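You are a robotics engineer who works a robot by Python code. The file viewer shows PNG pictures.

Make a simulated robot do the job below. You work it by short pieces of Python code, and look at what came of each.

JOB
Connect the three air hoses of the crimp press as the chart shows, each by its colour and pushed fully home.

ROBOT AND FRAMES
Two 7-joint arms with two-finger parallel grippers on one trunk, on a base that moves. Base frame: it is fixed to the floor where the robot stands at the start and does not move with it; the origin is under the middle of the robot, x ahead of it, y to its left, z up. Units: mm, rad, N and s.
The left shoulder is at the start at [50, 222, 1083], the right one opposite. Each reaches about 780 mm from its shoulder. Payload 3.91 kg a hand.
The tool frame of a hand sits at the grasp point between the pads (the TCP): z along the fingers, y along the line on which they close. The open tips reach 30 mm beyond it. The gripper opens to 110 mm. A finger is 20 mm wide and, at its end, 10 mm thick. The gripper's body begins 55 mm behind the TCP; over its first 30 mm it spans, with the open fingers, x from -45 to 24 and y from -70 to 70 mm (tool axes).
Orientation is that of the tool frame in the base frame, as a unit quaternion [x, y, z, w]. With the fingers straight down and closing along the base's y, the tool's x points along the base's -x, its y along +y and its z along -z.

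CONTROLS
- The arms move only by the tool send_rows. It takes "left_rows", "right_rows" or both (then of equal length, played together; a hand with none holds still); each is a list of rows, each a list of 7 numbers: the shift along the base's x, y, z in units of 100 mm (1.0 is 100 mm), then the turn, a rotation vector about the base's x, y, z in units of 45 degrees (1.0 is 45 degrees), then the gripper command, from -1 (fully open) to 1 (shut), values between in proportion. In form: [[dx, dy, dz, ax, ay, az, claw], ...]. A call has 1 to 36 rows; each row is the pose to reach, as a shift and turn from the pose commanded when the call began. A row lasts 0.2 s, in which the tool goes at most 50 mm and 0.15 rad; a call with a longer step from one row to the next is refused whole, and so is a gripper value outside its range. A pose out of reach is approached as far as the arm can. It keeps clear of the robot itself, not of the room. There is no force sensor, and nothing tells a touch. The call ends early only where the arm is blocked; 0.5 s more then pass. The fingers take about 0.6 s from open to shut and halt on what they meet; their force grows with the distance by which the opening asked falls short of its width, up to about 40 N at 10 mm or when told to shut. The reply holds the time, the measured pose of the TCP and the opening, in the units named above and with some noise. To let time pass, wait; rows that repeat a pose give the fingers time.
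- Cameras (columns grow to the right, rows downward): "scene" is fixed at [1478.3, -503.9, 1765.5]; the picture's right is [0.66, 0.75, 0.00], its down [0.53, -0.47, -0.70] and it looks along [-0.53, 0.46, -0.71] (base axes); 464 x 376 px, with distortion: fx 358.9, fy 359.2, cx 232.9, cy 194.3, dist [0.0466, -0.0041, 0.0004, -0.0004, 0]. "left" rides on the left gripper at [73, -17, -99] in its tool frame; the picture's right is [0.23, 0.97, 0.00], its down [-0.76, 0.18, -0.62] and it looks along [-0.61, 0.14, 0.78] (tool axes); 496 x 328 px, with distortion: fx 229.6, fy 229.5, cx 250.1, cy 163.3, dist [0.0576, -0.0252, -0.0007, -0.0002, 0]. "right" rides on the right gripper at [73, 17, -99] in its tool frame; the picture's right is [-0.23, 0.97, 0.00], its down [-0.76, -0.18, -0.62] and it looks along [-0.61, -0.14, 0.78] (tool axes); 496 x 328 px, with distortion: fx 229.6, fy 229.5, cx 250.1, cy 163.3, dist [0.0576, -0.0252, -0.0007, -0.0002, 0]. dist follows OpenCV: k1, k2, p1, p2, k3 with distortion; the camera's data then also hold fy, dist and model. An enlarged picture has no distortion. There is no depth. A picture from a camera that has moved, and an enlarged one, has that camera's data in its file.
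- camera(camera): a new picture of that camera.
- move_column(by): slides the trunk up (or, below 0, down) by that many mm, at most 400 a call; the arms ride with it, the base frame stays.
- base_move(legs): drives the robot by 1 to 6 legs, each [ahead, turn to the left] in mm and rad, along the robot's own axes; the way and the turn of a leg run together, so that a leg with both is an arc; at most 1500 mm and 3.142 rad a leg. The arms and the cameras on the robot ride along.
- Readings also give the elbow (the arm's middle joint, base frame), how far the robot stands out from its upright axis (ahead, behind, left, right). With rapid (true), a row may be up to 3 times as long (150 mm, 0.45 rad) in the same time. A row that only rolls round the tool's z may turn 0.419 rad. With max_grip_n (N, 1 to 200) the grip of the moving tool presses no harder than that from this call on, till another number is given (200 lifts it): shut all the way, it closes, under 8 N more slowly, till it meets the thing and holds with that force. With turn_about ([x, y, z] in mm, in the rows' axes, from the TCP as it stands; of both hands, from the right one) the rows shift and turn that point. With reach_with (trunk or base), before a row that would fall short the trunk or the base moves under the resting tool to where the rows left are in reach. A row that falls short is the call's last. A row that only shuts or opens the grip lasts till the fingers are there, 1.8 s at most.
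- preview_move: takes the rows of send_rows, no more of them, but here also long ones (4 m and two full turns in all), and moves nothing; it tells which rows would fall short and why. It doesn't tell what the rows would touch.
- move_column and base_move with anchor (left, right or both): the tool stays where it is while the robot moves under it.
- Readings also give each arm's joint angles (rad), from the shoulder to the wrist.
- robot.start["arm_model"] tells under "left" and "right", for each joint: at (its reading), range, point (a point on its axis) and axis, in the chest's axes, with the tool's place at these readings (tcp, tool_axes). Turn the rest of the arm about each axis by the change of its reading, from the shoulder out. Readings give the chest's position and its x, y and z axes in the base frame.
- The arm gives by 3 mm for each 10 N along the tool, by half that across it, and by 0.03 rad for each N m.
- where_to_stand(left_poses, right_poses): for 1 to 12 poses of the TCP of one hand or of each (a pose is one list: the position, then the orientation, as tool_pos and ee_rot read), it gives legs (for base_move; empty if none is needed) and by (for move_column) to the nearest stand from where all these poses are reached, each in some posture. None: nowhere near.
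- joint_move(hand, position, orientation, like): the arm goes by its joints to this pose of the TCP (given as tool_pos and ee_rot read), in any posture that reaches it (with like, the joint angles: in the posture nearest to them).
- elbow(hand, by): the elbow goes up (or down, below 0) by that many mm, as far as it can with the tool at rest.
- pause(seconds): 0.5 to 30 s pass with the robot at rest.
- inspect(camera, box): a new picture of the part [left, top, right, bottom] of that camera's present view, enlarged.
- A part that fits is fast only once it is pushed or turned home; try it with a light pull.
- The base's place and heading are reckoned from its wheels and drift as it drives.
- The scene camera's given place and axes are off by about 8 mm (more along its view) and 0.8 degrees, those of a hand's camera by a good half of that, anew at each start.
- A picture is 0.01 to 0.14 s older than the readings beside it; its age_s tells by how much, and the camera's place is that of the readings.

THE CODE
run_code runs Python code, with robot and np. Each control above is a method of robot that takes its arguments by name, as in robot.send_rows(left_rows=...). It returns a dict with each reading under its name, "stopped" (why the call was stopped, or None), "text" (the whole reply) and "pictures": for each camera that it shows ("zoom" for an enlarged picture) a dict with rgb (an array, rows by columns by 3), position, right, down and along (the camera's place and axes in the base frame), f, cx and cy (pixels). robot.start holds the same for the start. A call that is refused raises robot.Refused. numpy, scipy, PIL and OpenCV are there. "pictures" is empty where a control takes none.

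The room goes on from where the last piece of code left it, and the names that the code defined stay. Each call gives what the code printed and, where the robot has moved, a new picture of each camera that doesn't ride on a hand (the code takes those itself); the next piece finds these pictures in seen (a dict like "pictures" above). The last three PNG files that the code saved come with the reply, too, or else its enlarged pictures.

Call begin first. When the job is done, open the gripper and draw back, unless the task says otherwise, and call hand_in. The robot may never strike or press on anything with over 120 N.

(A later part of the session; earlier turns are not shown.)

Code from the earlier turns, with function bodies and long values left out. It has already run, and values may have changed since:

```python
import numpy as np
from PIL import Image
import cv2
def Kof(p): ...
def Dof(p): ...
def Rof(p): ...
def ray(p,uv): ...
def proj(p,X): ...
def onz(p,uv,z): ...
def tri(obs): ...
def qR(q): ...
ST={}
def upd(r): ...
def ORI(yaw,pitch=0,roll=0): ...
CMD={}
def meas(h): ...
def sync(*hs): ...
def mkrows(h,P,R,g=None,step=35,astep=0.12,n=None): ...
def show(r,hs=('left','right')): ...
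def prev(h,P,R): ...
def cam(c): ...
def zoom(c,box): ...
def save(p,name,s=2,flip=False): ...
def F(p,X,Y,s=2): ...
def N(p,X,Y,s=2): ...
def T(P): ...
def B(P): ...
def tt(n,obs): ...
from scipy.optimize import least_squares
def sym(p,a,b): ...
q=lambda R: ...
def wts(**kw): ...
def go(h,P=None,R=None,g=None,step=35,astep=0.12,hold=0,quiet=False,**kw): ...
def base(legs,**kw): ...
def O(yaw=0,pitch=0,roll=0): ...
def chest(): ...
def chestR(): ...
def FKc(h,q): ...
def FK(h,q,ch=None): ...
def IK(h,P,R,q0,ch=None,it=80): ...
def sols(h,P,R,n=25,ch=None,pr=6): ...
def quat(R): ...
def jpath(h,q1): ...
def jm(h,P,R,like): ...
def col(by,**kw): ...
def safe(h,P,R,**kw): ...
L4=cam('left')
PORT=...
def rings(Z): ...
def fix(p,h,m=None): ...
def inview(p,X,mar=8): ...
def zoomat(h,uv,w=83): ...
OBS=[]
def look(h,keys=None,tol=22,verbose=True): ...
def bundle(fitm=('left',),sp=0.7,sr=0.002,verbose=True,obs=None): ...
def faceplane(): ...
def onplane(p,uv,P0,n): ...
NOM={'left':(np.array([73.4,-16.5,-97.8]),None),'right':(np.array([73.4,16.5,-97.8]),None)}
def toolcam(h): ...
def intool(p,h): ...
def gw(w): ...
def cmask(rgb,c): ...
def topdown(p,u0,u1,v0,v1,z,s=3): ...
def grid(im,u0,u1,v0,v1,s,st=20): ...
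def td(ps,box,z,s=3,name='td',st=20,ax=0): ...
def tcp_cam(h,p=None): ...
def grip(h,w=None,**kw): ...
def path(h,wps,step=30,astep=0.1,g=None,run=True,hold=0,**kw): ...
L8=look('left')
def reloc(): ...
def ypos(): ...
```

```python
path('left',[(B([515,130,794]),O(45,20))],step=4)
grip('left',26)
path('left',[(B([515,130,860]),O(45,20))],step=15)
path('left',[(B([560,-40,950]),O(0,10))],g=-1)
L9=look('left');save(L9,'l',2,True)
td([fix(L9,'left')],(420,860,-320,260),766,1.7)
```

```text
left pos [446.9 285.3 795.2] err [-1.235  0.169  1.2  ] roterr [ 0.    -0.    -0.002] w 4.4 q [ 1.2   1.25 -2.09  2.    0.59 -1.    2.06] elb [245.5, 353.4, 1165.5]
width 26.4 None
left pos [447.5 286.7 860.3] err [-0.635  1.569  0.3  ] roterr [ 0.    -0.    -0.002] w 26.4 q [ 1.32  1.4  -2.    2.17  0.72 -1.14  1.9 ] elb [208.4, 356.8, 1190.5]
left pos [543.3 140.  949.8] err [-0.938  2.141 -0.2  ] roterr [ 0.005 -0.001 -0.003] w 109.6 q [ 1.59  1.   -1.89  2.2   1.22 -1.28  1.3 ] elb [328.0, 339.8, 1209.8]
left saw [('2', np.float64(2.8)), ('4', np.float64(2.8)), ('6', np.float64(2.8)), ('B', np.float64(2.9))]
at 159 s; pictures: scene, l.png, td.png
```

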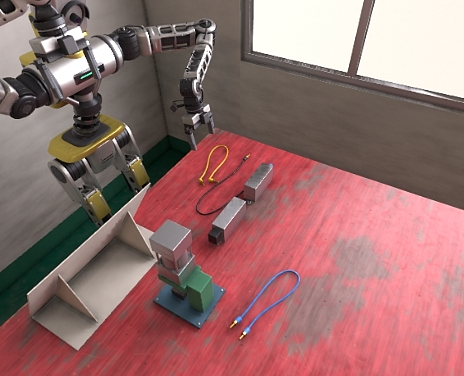

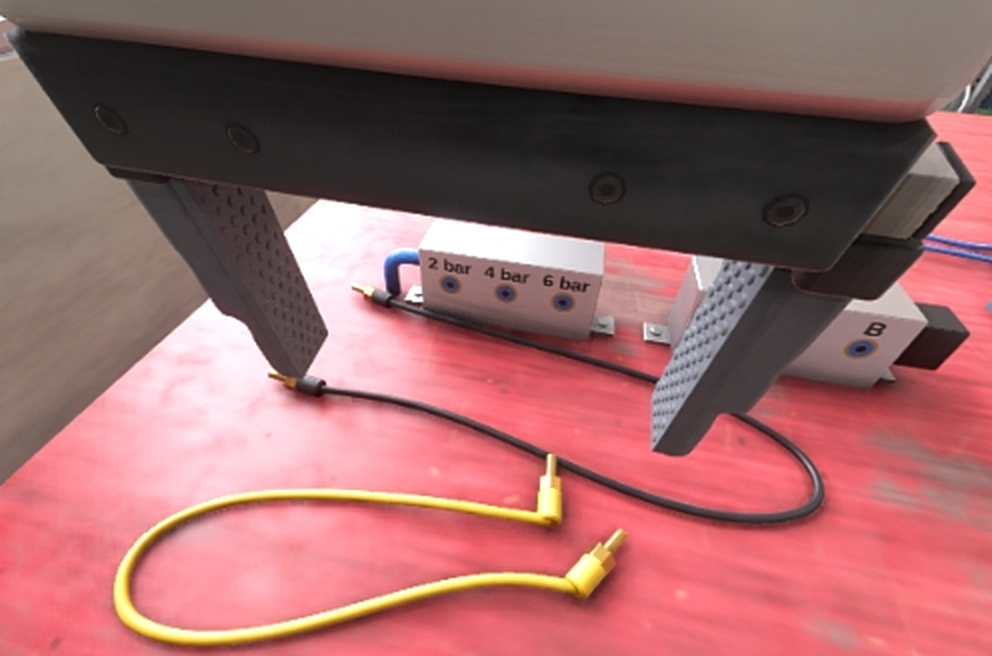

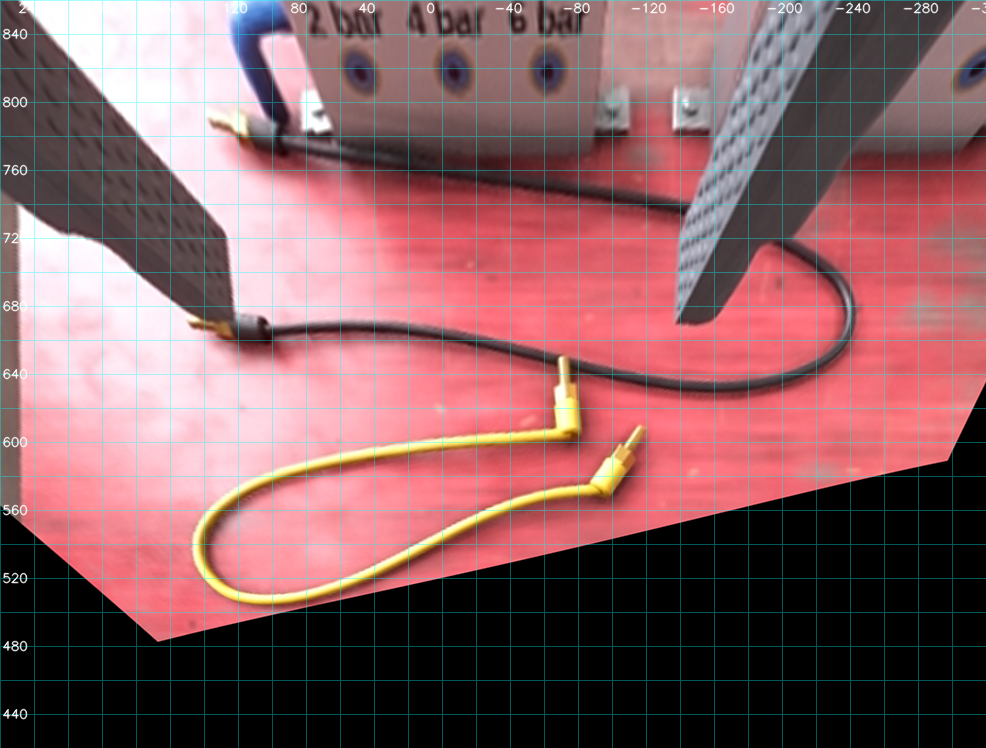

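```python
PL=[]
def zoomX(h,X,w=83,p=None):
    p=p or cam(h);return zoomat(h,proj(fix(p,h),X),w)
Xp=B([605,-88,766])
for pos,o in [([600,-70,870],(0,5)),([615,-90,860],(-70,10)),([615,-90,860],(60,10))]:
    if safe('left',B(pos),O(*o),quiet=True):
        p=look('left');PL.append(zoomX('left',Xp,130,p));save(PL[-1],'p%d'%len(PL),2,True)
```

```text
left saw []
left saw [('6', np.float64(2.1)), ('A', np.float64(1.1))]
left saw []
at 167 s; pictures: scene, p1.png, p2.png, p3.png
```

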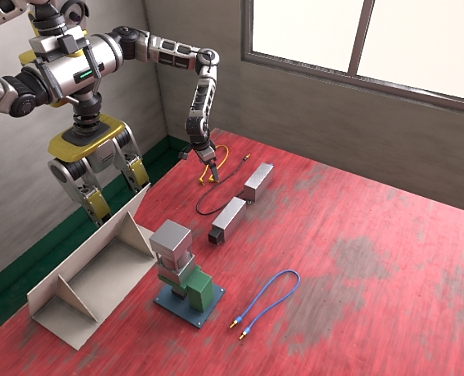

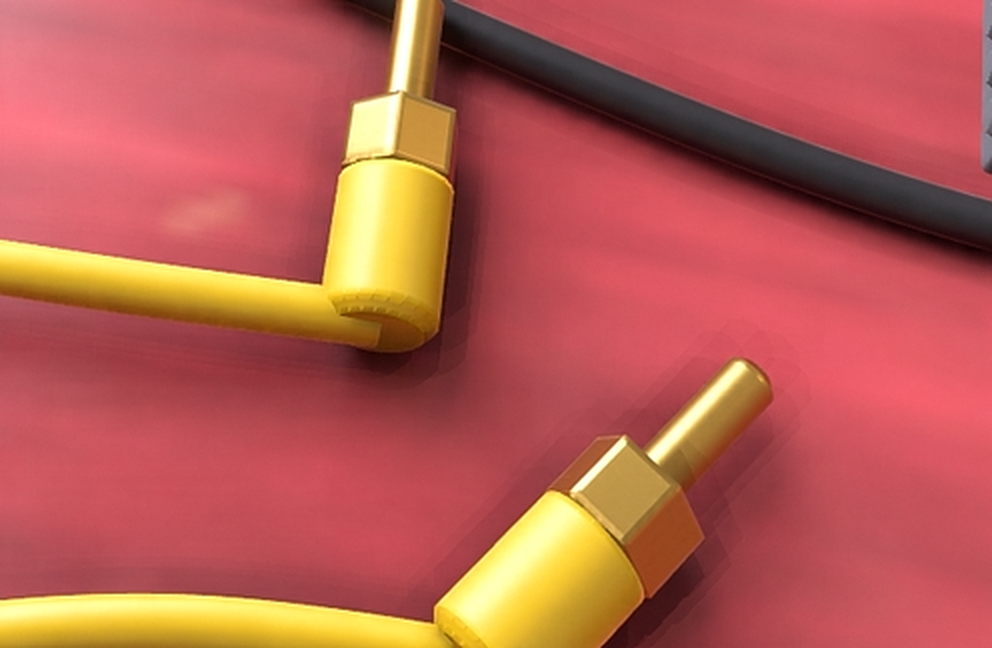

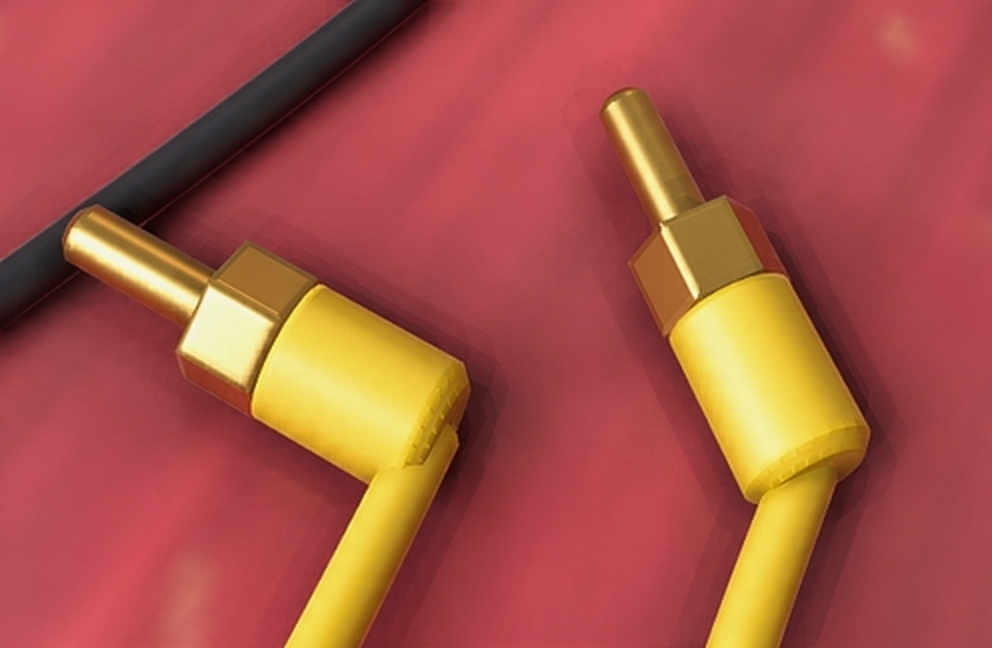

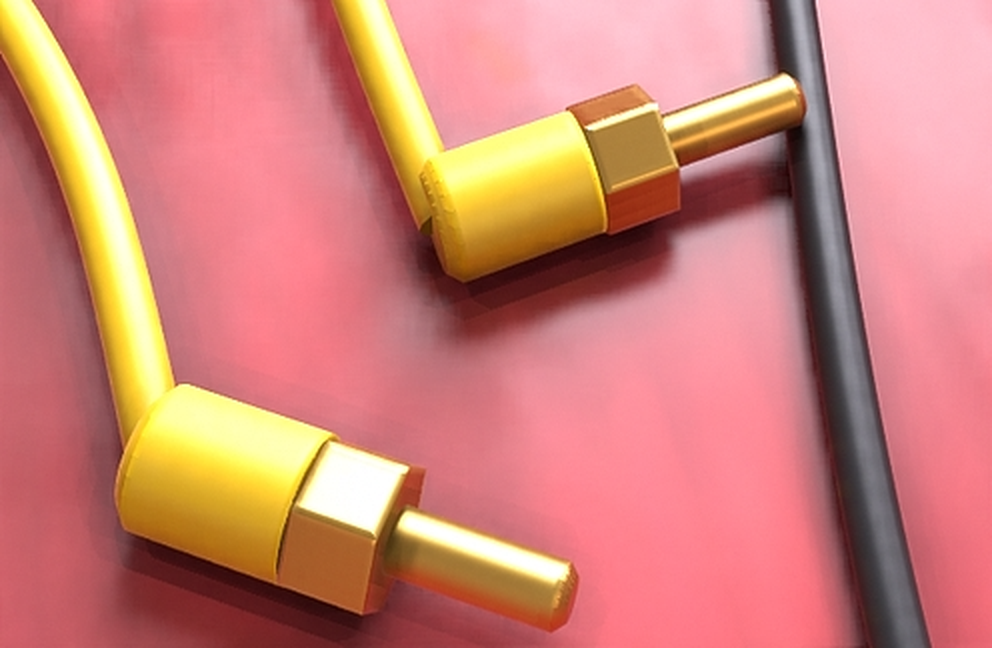

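```python
P1,P2,P3=[fix(z,'left') for z in PL]
nt=tt('near tip',[F(P1,756,377),F(P2,622,100),F(P3,567,596)])
nr=tt('near rear',[F(P2,806,478),F(P3,150,452)])
ft=tt('far tip',[F(P2,76,234),F(P3,795,98)])
fr=tt('far rear',[F(P1,382,325),F(P2,434,432),F(P3,438,221)])
print(np.linalg.norm(nt-nr),np.linalg.norm(ft-fr))
def along(p,uv,a,b):
    o,d=ray(p,uv);e=(b-a)/np.linalg.norm(b-a);s=np.linalg.lstsq(np.c_[e,-d],o-a,rcond=None)[0];return s[0],np.linalg.norm(a+s[0]*e-o-s[1]*d)
for nme,uv in dict(stemtop=(480,535),stembot=(465,603),slv1=(260,411),slv2=(200,553),nutr1=(336,438),nutr2=(276,581),nutf1=(426,470),nutf2=(368,614),base=(398,543)).items(): print(nme,np.round(along(*F(P3,*uv),nr,nt),2))
print(T(ft-fr),np.degrees(np.arctan2(T(ft-fr)[1],T(ft-fr)[0])),np.degrees(np.arctan2(T(nt-nr)[1],T(nt-nr)[0])))
```

```text
near tip [ 605.436 -117.185  768.499] [0.61, 0.98, 0.39]
near rear [570.33  -91.991 766.974] [0.97, 0.97]
far tip [645.74  -71.427 767.965] [0.71, 0.71]
far rear [602.476 -75.249 767.15 ] [0.65, 1.28, 0.67]
43.23821054291197 43.43944774746882
stemtop [33.29  2.18]
stembot [33.93  3.59]
slv1 [8.37 6.04]
slv2 [7.95 7.26]
nutr1 [16.69  5.99]
nutr2 [16.02  7.25]
nutf1 [26.3   5.92]
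nutf2 [25.53  7.17]
base [25.98  0.79]
[43.263  3.821  0.815] 5.047389699396418 -35.66560241116685
at 167 s; pictures: none, as the robot has not moved
```

```python
safe('left',B([640,-120,900]),O(0,15),quiet=True);look('left')
for pos,o in [([700,-230,860],(0,20)),([700,-260,870],(25,25)),([700,-230,880],(-35,25)),([700,-280,1000],(-55,35)),([730,-300,950],(-65,40)),([700,-260,1080],(-45,30))]:
    if safe('left',B(pos),O(*o),quiet=True): p=look('left')
save(p,'l',2,True)
V=bundle()
```

```text
left saw [('4', np.float64(2.5)), ('6', np.float64(2.4)), ('A', np.float64(2.0)), ('B', np.float64(2.1))]
left saw [('2', np.float64(1.3)), ('4', np.float64(1.2)), ('6', np.float64(1.2)), ('A', np.float64(1.2)), ('P', np.float64(1.2)), ('B', np.float64(1.1))]
left saw [('A', np.float64(0.4)), ('P', np.float64(0.5)), ('B', np.float64(0.5))]
left saw [('A', np.float64(1.8)), ('P', np.float64(1.6)), ('B', np.float64(1.7))]
left saw [('UP', np.float64(0.5))]
left saw [('UP', np.float64(0.8))]
left saw []
left mount [-3.86  -3.012 -2.841] [ 1.288 -7.297  4.386] sd [0.636 1.287 0.913] [1.673 2.12  2.189]
2 [770.791  33.341 799.57 ] sd [1.017 0.883 1.763]
4 [771.053 -14.713 799.479] sd [0.929 0.789 1.699]
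6 [771.335 -62.64  799.371] sd [0.844 0.726 1.643]
A [ 772.436 -186.39   798.851] sd [0.697 0.77  1.548]
B [ 772.687 -282.512  798.842] sd [0.763 0.768 1.544]
DOWN [ 775.683 -536.31  1009.609] sd [24.775 10.934 13.213]
P [ 772.637 -234.508  798.777] sd [0.703 0.771 1.543]
UP [ 775.626 -536.263  899.001] sd [1.443 1.351 1.634]
rms 0.022099516939136508 view corr [0.319 0.388 0.298] [1.008 1.025 1.307]
at 178 s; pictures: scene, l.png
```

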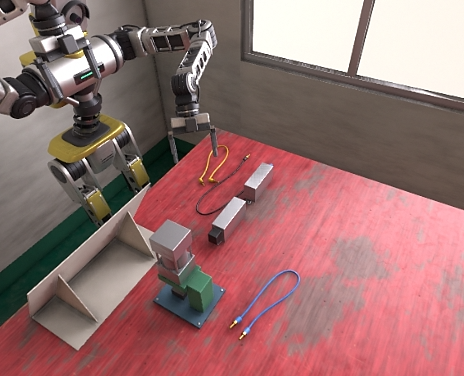

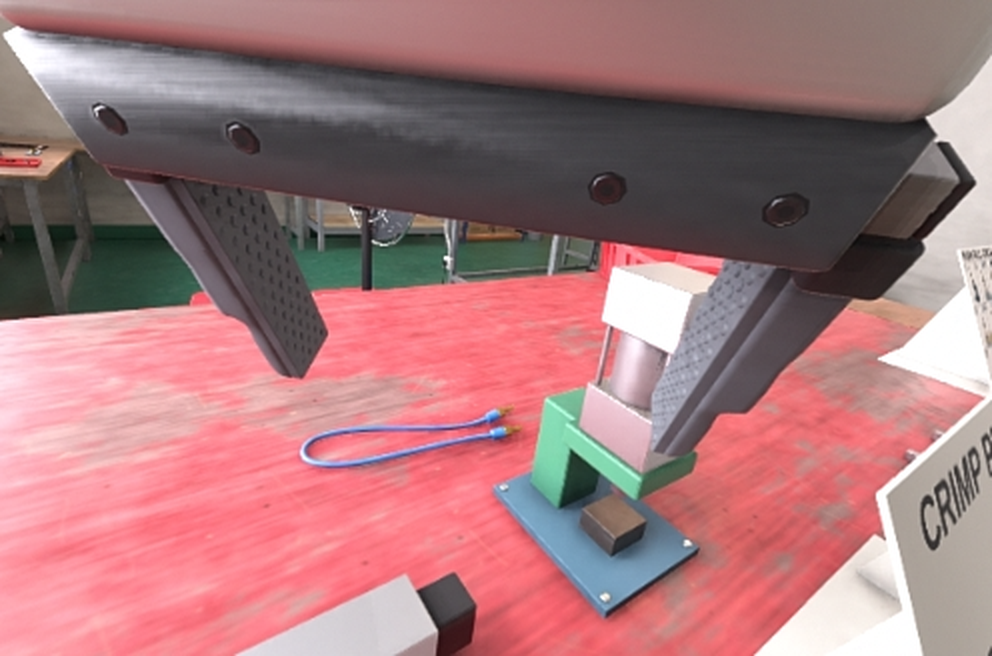

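```python
LC=fix(p,'left')
print('chart TL',tri([F(LC,877,494),F(fix(L8,'left'),790,517)]), T(tri([F(LC,877,494),F(fix(L8,'left'),790,517)])[0]))
print('plate corner',T(onz(*F(LC,877,535),763)))
safe('left',B([560,120,1080]),O(0,10),quiet=True)
print(T(meas('right')[0]),ST['right_joint angles'])
safe('right',B([520,-260,1200]),O(0,15))
safe('right',B([600,-200,1050]),O(0,15))
p=look('right');save(p,'r',2,True)
```

```text
chart TL (array([ 720.972, -180.409, 1022.497]), [0.15, 0.15]) [ 627.862 -397.665 1022.497]
plate corner [ 667.083 -813.996  763.   ]
[ 469.219 -415.653 1329.2  ] [2.738, 0.757, -1.847, 1.892, -0.764, 1.772, -2.021]
right pos [ 574.7  -84.6 1201.3] err [-0.639 -1.025  1.3  ] roterr [ 0.003  0.002 -0.003] w 110.1 q [ 2.51  0.29 -1.91  1.95 -0.98  1.25 -1.72] elb [540.5, -379.2, 1447.1]
right pos [ 632.4   -0.9 1050.4] err [-0.054  0.59   0.4  ] roterr [ 0.     0.004 -0.001] w 110.1 q [ 2.17 -0.04 -2.14  1.68 -1.23  0.98 -1.66] elb [585.0, -270.3, 1372.8]
right saw [('2', np.float64(4.5)), ('4', np.float64(3.7)), ('6', np.float64(2.9)), ('A', np.float64(1.5)), ('P', np.float64(1.9)), ('B', np.float64(2.9)), ('UP', np.float64(8.4)), ('DOWN', np.float64(9.2))]
at 184 s; pictures: scene, r.png
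```

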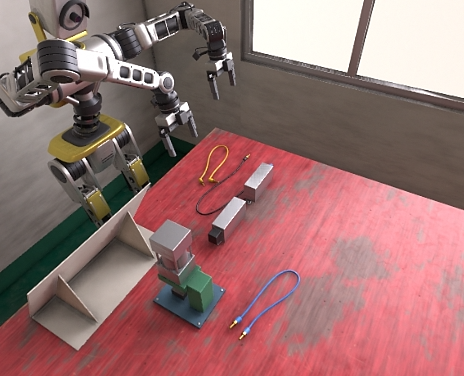

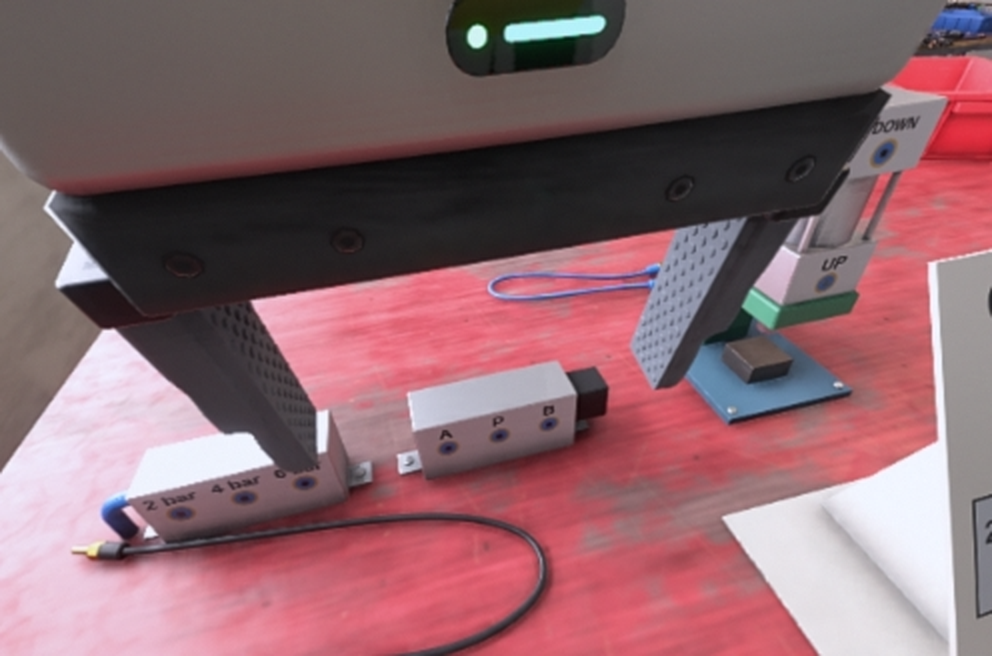

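```python
RC=p
for pos,o in [([650,-200,920],(0,20)),([690,-230,870],(0,25)),([680,-200,880],(-35,25)),([660,-180,900],(30,20)),([680,-230,1020],(-40,30)),([620,-220,1000],(10,40))]:
    if safe('right',B(pos),O(*o),quiet=True): p=look('right')
V=bundle(('left','right'))
NOM['left']=toolcam('left');NOM['right']=toolcam('right');print(NOM)
Rf=fix(RC,'right')
print('plate corner',T(onz(*F(Rf,723,517),763)),'gusset foot',T(onz(*F(Rf,822,503),763)),'TL',T(tri([F(Rf,929,263),F(fix(L8,'left'),790,517)])[0]))
print('press base',T(onz(*F(Rf,729,418),768)),T(onz(*F(Rf,852,389),768)))
print(ST['right_joint angles'])
```

```text
right saw [('2', np.float64(5.0)), ('4', np.float64(4.2)), ('6', np.float64(3.4)), ('A', np.float64(2.5)), ('P', np.float64(3.3)), ('B', np.float64(4.4))]
right saw [('6', np.float64(4.7)), ('A', np.float64(2.9)), ('P', np.float64(3.3)), ('B', np.float64(4.6))]
right saw [('A', np.float64(3.1)), ('P', np.float64(2.3)), ('B', np.float64(2.5))]
right saw [('4', np.float64(4.5)), ('6', np.float64(3.7)), ('A', np.float64(3.2)), ('B', np.float64(5.2))]
right saw [('B', np.float64(1.4)), ('UP', np.float64(6.4))]
right saw [('2', np.float64(5.2)), ('4', np.float64(4.3)), ('6', np.float64(3.4)), ('A', np.float64(1.8)), ('P', np.float64(2.5)), ('B', np.float64(3.7))]
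left mount [-4.051 -3.53  -2.453] [ 0.75  -6.909  3.494] sd [0.57  1.09  0.742] [1.537 1.908 1.942]
right mount [ 0.581  2.568 -7.422] [-0.024 -9.471 10.925] sd [0.743 1.148 0.729] [2.142 2.198 1.97 ]
2 [770.879  33.3   798.785] sd [0.89  0.755 1.439]
4 [771.158 -14.778 798.745] sd [0.811 0.666 1.385]
6 [771.465 -62.74  798.693] sd [0.73  0.604 1.338]
A [ 772.444 -186.558  798.396] sd [0.586 0.61  1.263]
B [ 772.814 -282.564  798.45 ] sd [0.602 0.612 1.249]
DOWN [ 775.177 -535.551 1009.56 ] sd [1.396 1.071 1.286]
P [ 772.654 -234.62   798.4  ] sd [0.572 0.613 1.25 ]
UP [ 775.28  -535.592  899.198] sd [1.191 0.988 1.363]
rms 0.02281325302366494 view corr [0.402 0.354 0.318] [0.938 1.046 1.482]
{'left': (array([ 73.583, -16.627, -97.65 ]), array([[ 0.227, -0.761, -0.607],
       [ 0.974,  0.178,  0.142],
       [-0.   , -0.623,  0.782]])), 'right': (array([ 74.669,  16.15 , -98.321]), array([[-0.227, -0.762, -0.607],
       [ 0.974, -0.178, -0.141],
       [-0.   , -0.623,  0.782]]))}
plate corner [ 666.433 -397.663  763.   ] gusset foot [ 656.975 -481.59   763.   ] TL [ 627.252 -397.493 1022.523]
press base [ 753.493 -465.077  768.   ] [ 753.778 -603.894  768.   ]
[1.92, 0.093, -2.138, 1.955, -2.224, 1.072, -1.199]
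at 195 s; pictures: scene, 426_zoom.png, 427_zoom.png, 428_zoom.png
```

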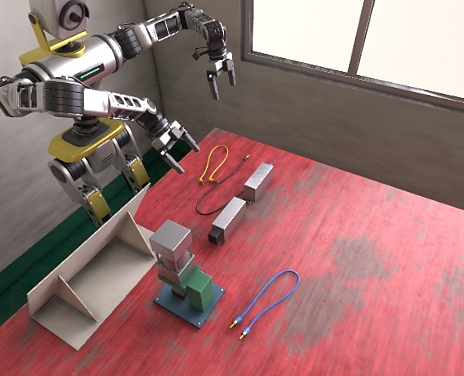

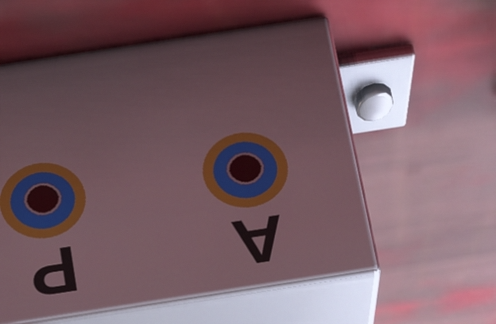

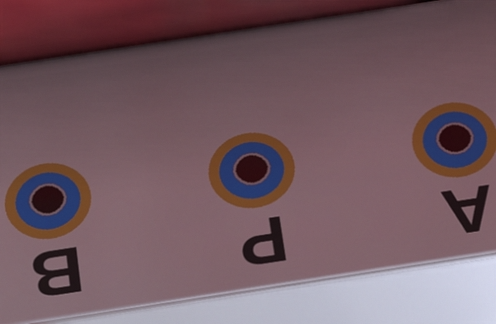

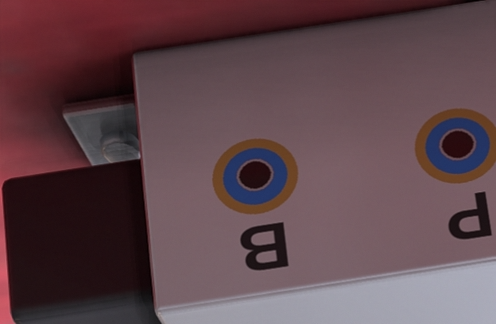

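```python
YI=0.4
safe('right',B([500,-270,960]),O(35,30))
P1,P2,P3=[fix(z,'left') for z in PL]
ft=tt('far tip',[F(P2,76,234),F(P3,795,98)])
fr=tt('far rear',[F(P1,382,325),F(P2,434,432),F(P3,438,221)])
def grasp_pose(rear,tip,pitch=12,s=14.0,clear=0.8):
    d=T(tip-rear);yaw=np.degrees(np.arctan2(d[1],d[0]));R=O(yaw,pitch)
    e=(tip-rear);e[2]=0;e/=np.linalg.norm(e);th=np.radians(pitch)
    P=rear+e*(s-30*np.sin(th));P[2]=760.5+10*np.sin(th)+30*np.cos(th)+clear
    return P,R,yaw
Pg,Rg,yw=grasp_pose(fr,ft);print(T(Pg),yw)
safe('left',Pg+[0,0,100],Rg,g=gw(26),quiet=True)
safe('left',Pg+[0,0,16],Rg,step=20)
def mark(p,pts,name,s=2,flip=True,cols=None):
    im=cv2.resize(p['rgb'],None,fx=s,fy=s,interpolation=cv2.INTER_LANCZOS4)
    for i,X in enumerate(pts):
        uv=(proj(p,X)+.5)*s-.5
        if np.abs(uv).max()<5000: cv2.drawMarker(im,(int(round(uv[0])),int(round(uv[1]))),(cols or [(0,255,0),(0,255,255),(255,0,255),(255,255,255)])[i%4],cv2.MARKER_CROSS,14,1)
    im=Image.fromarray(im);(im.rotate(180) if flip else im).save(name+'.png')
Z=fix(zoomX('left',(fr+ft)/2,130),'left');mark(Z,[fr,ft],'a')
print(T(tcp_cam('left')[0]))
```

```text
right pos [ 557.7 -100.2  961.6] err [-1.791 -0.851  1.6  ] roterr [-0.003 -0.001  0.003] w 110.1 q [ 1.93  0.3  -2.27  2.37 -2.42  0.92 -1.37] elb [638.0, -359.7, 1303.8]
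far tip [645.998 -71.764 766.314] [0.0, 0.0]
far rear [602.487 -75.783 765.565] [0.57, 0.49, 0.22]
[610.217 -75.069 792.724] 5.27652671732076
left pos [602.2 118.7 809.4] err [-0.727 -1.631  0.676] roterr [-0.002  0.004  0.001] w 25.4 q [ 1.34  0.66 -2.05  1.74  1.   -0.98  1.49] elb [412.2, 283.9, 1157.5]
[608.513 -74.52  810.948]
at 200 s; pictures: scene, a.png
```

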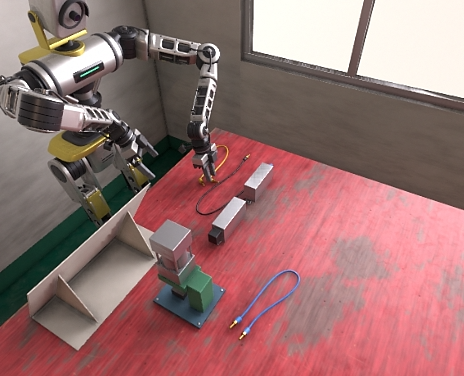

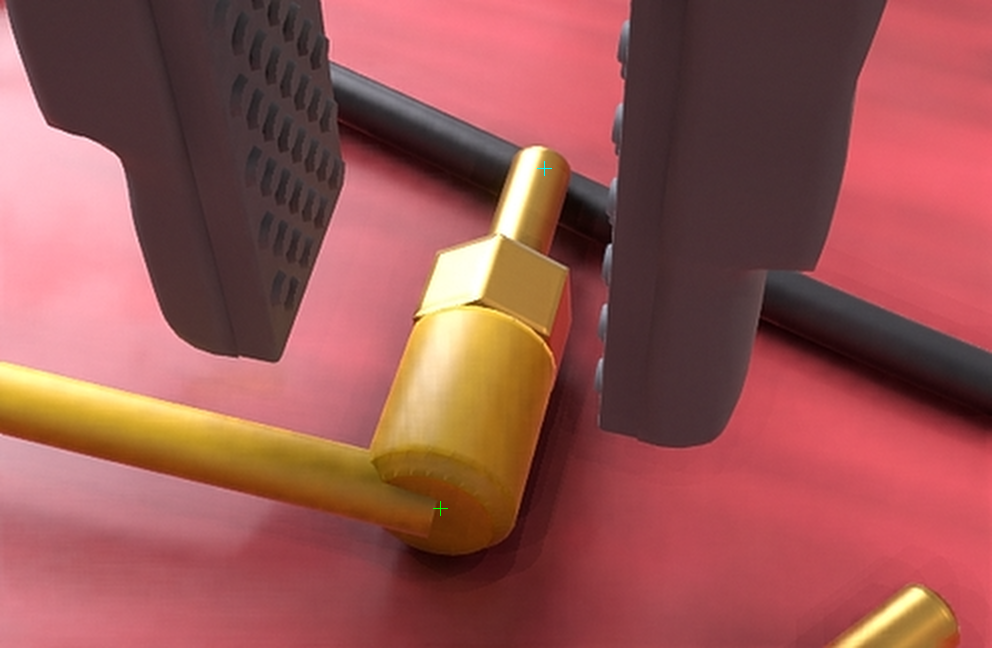

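```python
Zr=zoomX('left',(fr+ft)/2,130);Zt=intool(Zr,'left');print(Zt['position'])
w=25.7
for uv,y in [((279,361),w/2),((343,193),w/2),((601,430),-w/2)]: print(onplane(*F(Zt,*uv),np.array([0,y,0]),np.array([0,1,0])))
Lt=intool(L4,'left')
for uv,y in [((304,376),55),((328,333),55),((654,447),-55),((653,400),-55)]: print(onplane(*F(Lt,*uv),np.array([0,y,0]),np.array([0,1,0])))
CMD['left']=tcp_cam('left')
go('left',Pg+[0,0,5],Rg,step=8,quiet=True);print(T(tcp_cam('left')[0]))
go('left',Pg,Rg,step=3,quiet=True);print(T(tcp_cam('left')[0]))
Z=fix(zoomX('left',(fr+ft)/2,130),'left');mark(Z,[fr,ft],'a')
Z=fix(zoomX('right',(fr+ft)/2,83),'right');mark(Z,[fr,ft],'b')
```

```text
[ 76.839 -21.548 -97.368]
[12.872 12.85  27.275]
[-5.029 12.85  28.604]
[  5.574 -12.85   42.032]
[10.648 55.    30.2  ]
[-7.207 55.    29.851]
[ 12.267 -55.     26.65 ]
[ -3.866 -55.     27.705]
[610.671 -75.624 796.669]
[611.31  -73.635 792.964]
at 201 s; pictures: scene, a.png, b.png
```

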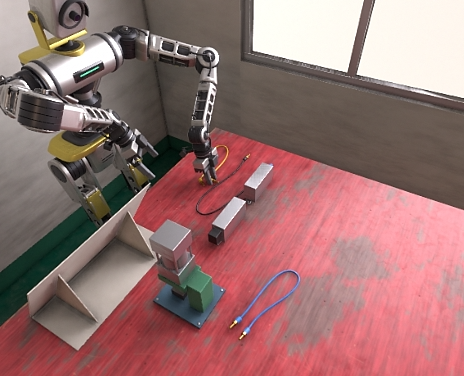

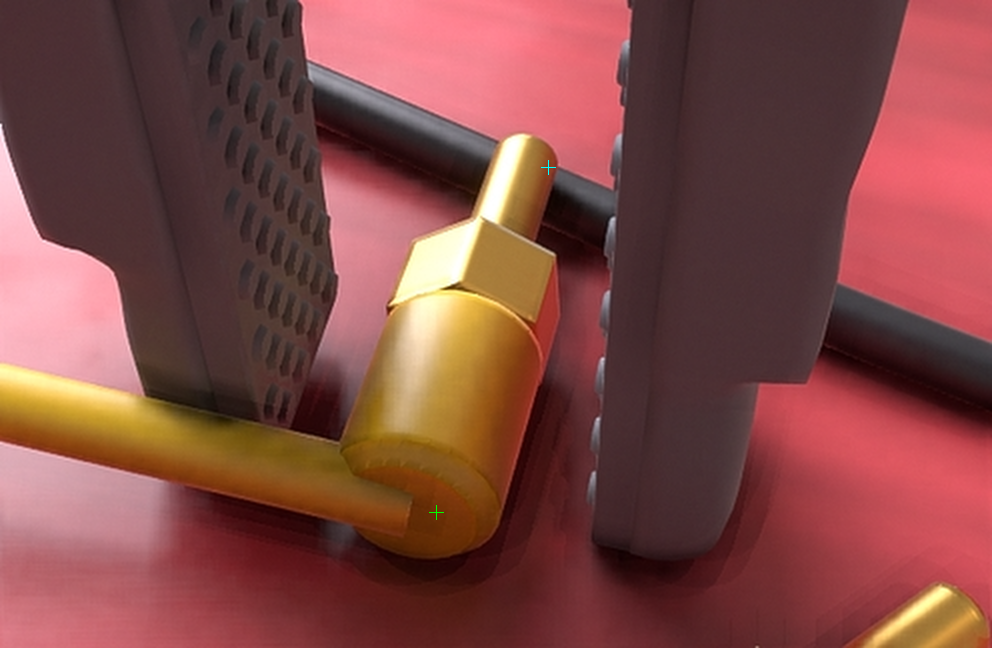

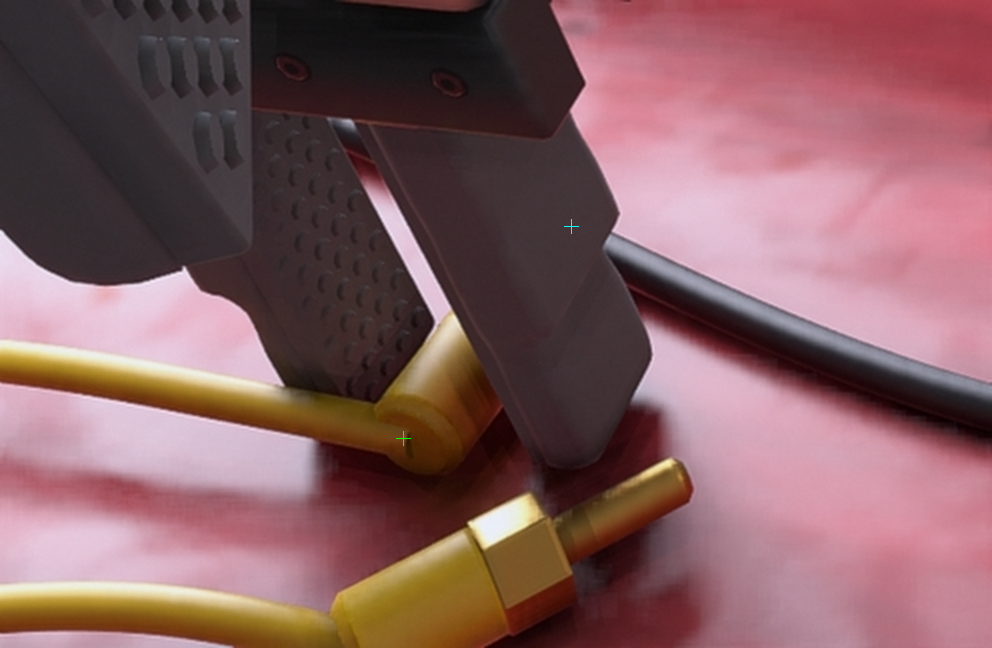

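```python
grip('left')
Z=fix(zoomX('left',(fr+ft)/2,130),'left');mark(Z,[fr,ft],'a')
Ph,Rh=tcp_cam('left');tipT=Rh.T@(ft-Ph);rearT=Rh.T@(fr-Ph);print(tipT,rearT)
go('left',Pg+[0,0,50],Rg,step=12,quiet=True)
safe('left',B([640,-150,860]),O(-40,12),step=15)
Ph,Rh=tcp_cam('left')
ZR=fix(zoomX('right',Ph+Rh@(tipT+rearT)/2,83),'right');mark(ZR,[Ph+Rh@rearT,Ph+Rh@tipT],'b')
ZL=fix(zoomX('left',Ph+Rh@(tipT+rearT)/2,110),'left');mark(ZL,[Ph+Rh@rearT,Ph+Rh@tipT],'c')
```

```text
width 13.3 None
[-28.487  -1.144  33.305] [14.41  -1.142 24.957]
left pos [656.7  60.1 857.6] err [ 1.969  1.559 -2.4  ] roterr [-0.001 -0.005 -0.002] w 13.3 q [ 1.48  0.51 -2.05  1.64  1.31 -0.87  0.6 ] elb [448.6, 257.2, 1189.1]
at 206 s; pictures: scene, a.png, b.png, c.png
```

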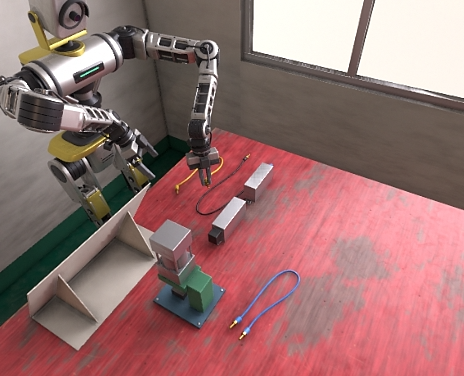

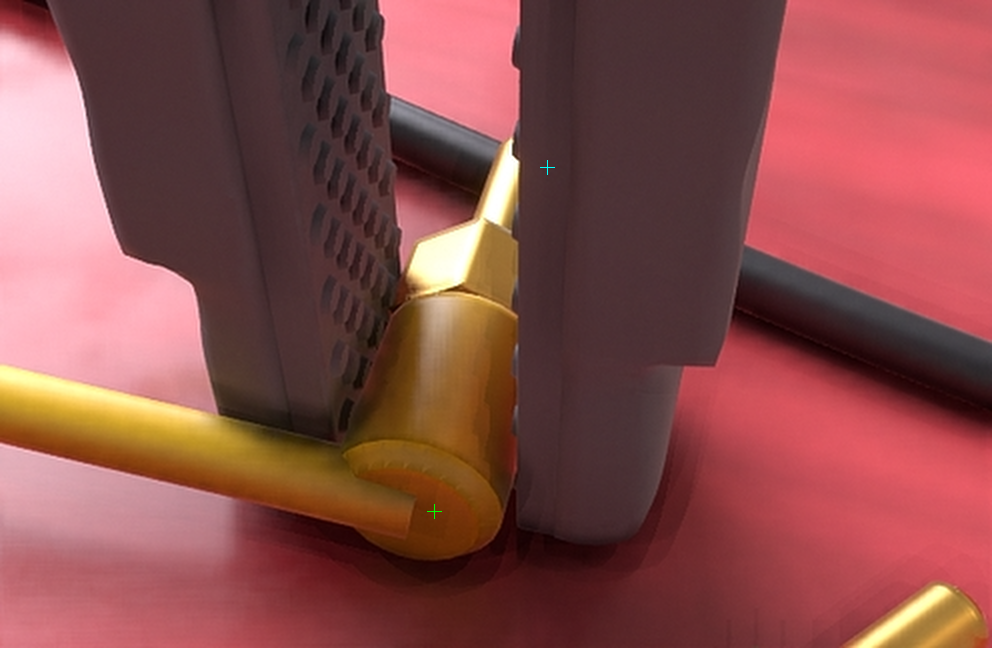

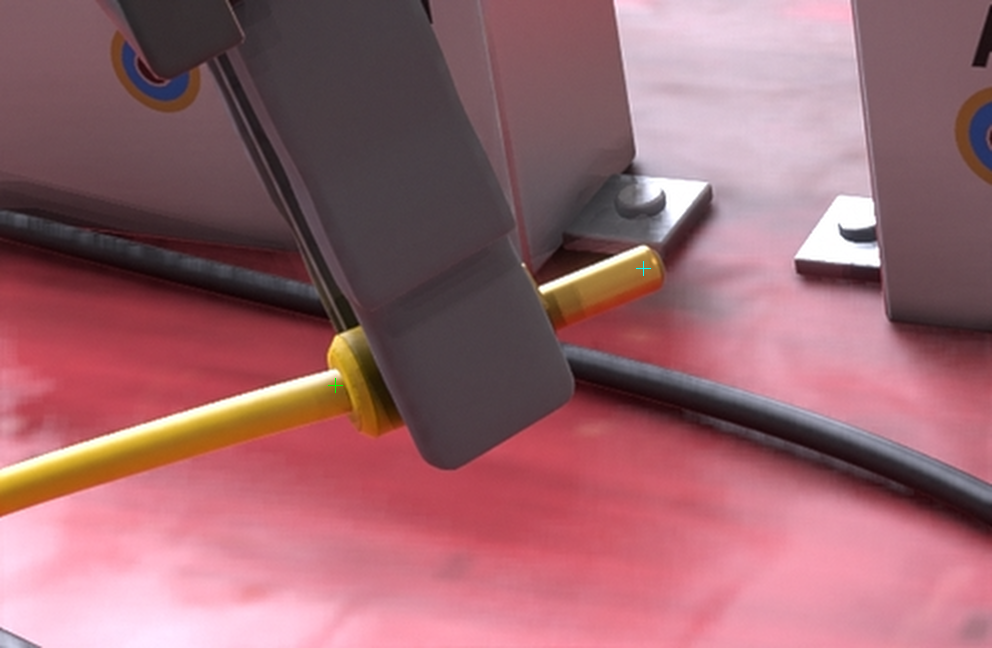

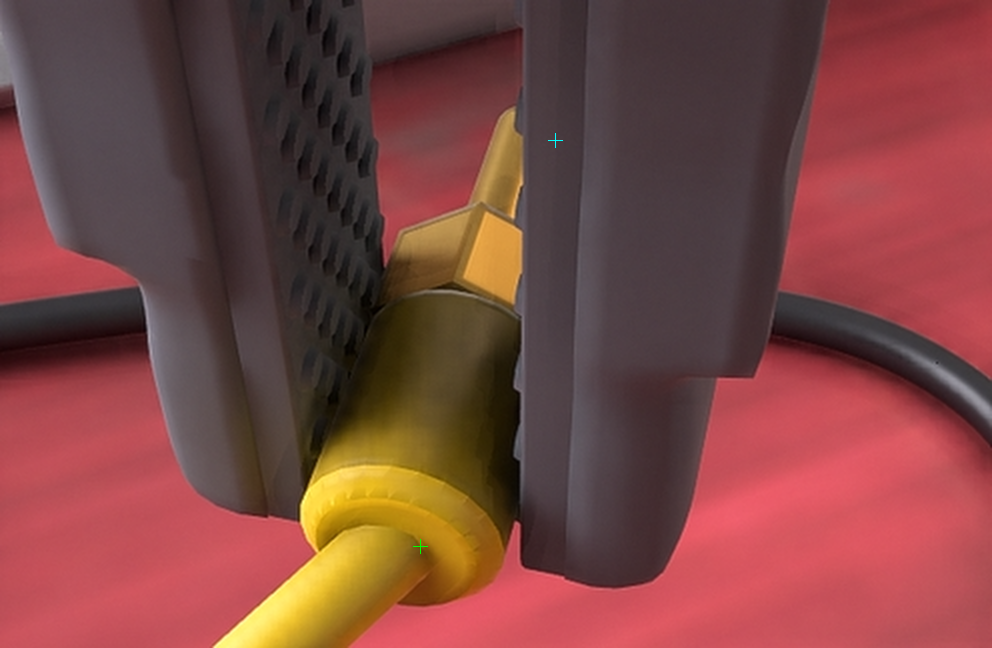

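```python
PLEN=43.6;RS=2.9;RB=6.65
def fitplug(Ph,Rh,views,rear0,tip0,y0=-1.0):
    # views: list of (pic, own?, [(kind,X,Y,val)]) in flipped 2x pixel coords
    d0=(tip0-rear0)/np.linalg.norm(tip0-rear0);nv=len(views)
    def f(x):
        a=x[:3];d=np.array([-np.cos(x[3]),x[4],np.sin(x[3])]);d/=np.linalg.norm(d);res=[]
        for i,(p,own,ob) in enumerate(views):
            sh=x[5+3*i:8+3*i];res+=list(sh/(0.02 if own else 0.6))
            for k,X,Y,val in ob:
                o,r=ray(*F(p,X,Y));o=Rh.T@(o-Ph)+sh;r=Rh.T@r
                if k=='e':
                    n=np.cross(r,d);n/=np.linalg.norm(n);res.append((abs((a-o)@n)-val)/0.12)
                elif k=='p': res+=list(np.cross(a+d*val-o,r)/0.3)
        return np.r_[res,(a[1]-y0)/0.7,x[4]/0.015,(a-rear0)/10]
    s=least_squares(f,np.r_[rear0,np.arctan2(d0[2],-d0[0]),0,np.zeros(3*nv)]);x=s.x
    d=np.array([-np.cos(x[3]),x[4],np.sin(x[3])]);d/=np.linalg.norm(d)
    print('rear',x[:3],'tip',x[:3]+d*PLEN,'pitch %.1f yaw %.1f'%(np.degrees(x[3]),np.degrees(x[4])),'shift',x[5:],'maxres %.1f'%np.abs(s.fun).max())
    return x[:3],x[:3]+d*PLEN
Ph,Rh=tcp_cam('left')
rearT,tipT=fitplug(Ph,Rh,[(ZL,True,[('p',400,540,0.4),('e',322,460,RB),('e',383,318,RB),('e',470,205,RS),('e',497,124,RS),('e',508,540,RB)]),
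 (ZR,False,[('e',542,286,RS),('e',638,247,RS),('e',557,329,RS),('e',655,290,RS),('p',654,267,PLEN-0.3),('e',355,327,RB),('e',395,429,RB)])],rearT,tipT)
def drawplug(p,rear,tip,name,s=2,extra=()):
    im=cv2.resize(p['rgb'],None,fx=s,fy=s,interpolation=cv2.INTER_LANCZOS4);d=(tip-rear)/np.linalg.norm(tip-rear);e1=np.cross(d,[.1,.2,1]);e1/=np.linalg.norm(e1);e2=np.cross(d,e1);t=np.linspace(0,2*np.pi,40)[:,None]
    for ss,r in [(1.2,RB),(16.3,RB),(26,RS),(PLEN-.6,RS)]:
        uv=(proj(p,rear+d*ss+r*(np.cos(t)*e1+np.sin(t)*e2))+.5)*s-.5;cv2.polylines(im,[np.round(uv*16).astype(np.int32)],False,(0,255,0),1,cv2.LINE_AA,4)
    for X in extra:
        uv=(proj(p,X)+.5)*s-.5;cv2.drawMarker(im,(int(round(uv[0])),int(round(uv[1]))),(255,0,255),cv2.MARKER_CROSS,14,1)
    Image.fromarray(im).rotate(180).save(name+'.png')
drawplug(ZL,Ph+Rh@rearT,Ph+Rh@tipT,'a');drawplug(ZR,Ph+Rh@rearT,Ph+Rh@tipT,'b')
```

```text
rear [13.652  0.491 25.982] tip [-29.221   1.143  33.887] pitch 10.4 yaw 0.9 shift [-0.001 -0.002  0.     0.933  0.959 -0.369] maxres 2.8
at 206 s; pictures: a.png, b.png
```

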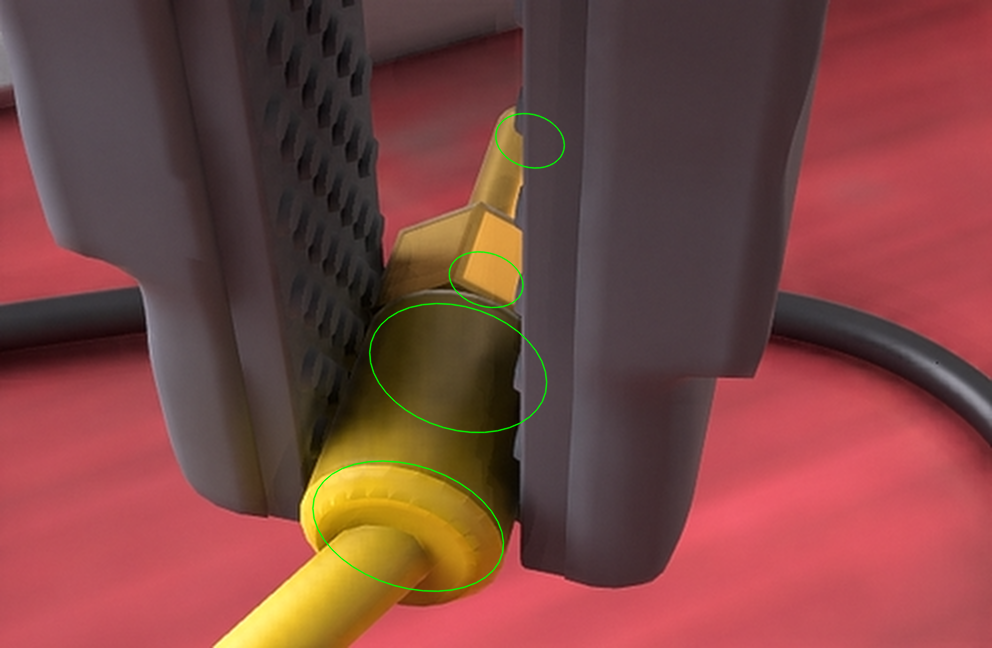

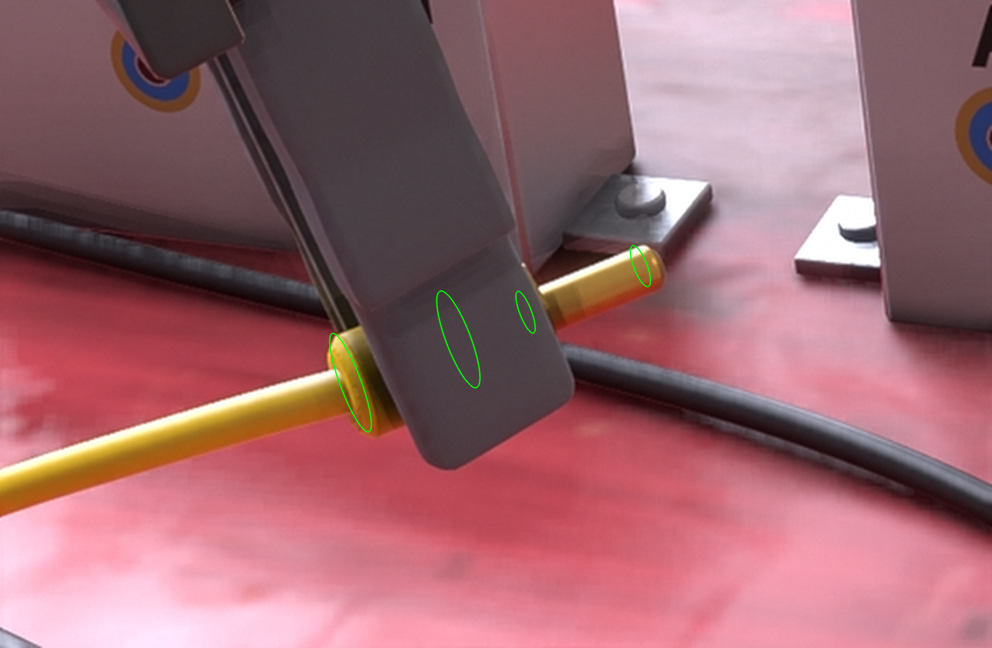

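```python
RS=3.0;RB=7.0
vw=[(ZL,True,[('p',402,537,0.8),('e',322,460,RB),('e',383,318,RB),('e',470,205,RS),('e',497,124,RS),('e',508,540,RB)]),
 (ZR,False,[('e',542,286,RS),('e',638,247,RS),('e',557,329,RS),('e',655,290,RS),('e',355,327,RB),('e',395,429,RB)])]
for PLEN in [44,45,46]:
    v2=[vw[0],(ZR,False,vw[1][2]+[('p',654,267,PLEN-0.3)])]
    r_,t_=fitplug(Ph,Rh,v2,rearT,tipT,0)
PLEN=45;rearT,tipT=fitplug(Ph,Rh,[vw[0],(ZR,False,vw[1][2]+[('p',654,267,PLEN-0.3)])],rearT,tipT,0)
drawplug(ZL,Ph+Rh@rearT,Ph+Rh@tipT,'a');drawplug(ZR,Ph+Rh@rearT,Ph+Rh@tipT,'b')
o=[o for o in OBS if o['k']=='B' and o['h']=='right'][1];print('blue ring dia',max(o['ab'])/o['Z']['f']*(Rof(o['Z']).T@(PORT['B']-fix(o['Z'],'right')['position']))[2])
```

```text
rear [12.99   0.822 27.916] tip [-30.291   1.391  35.821] pitch 10.4 yaw 0.7 shift [-0.    -0.    -0.001  0.406 -0.246  0.536] maxres 3.8
rear [13.349  0.751 27.537] tip [-30.911   1.338  35.64 ] pitch 10.4 yaw 0.7 shift [ 0.    -0.    -0.    -0.1   -0.253  0.359] maxres 3.9
rear [13.708  0.679 27.157] tip [-31.532   1.285  35.461] pitch 10.4 yaw 0.8 shift [ 0.001 -0.    -0.    -0.606 -0.261  0.184] maxres 4.0
rear [13.349  0.751 27.537] tip [-30.911   1.338  35.64 ] pitch 10.4 yaw 0.7 shift [ 0.    -0.    -0.    -0.1   -0.253  0.359] maxres 3.9
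blue ring dia 14.788686901944061
at 206 s; pictures: a.png, b.png
```

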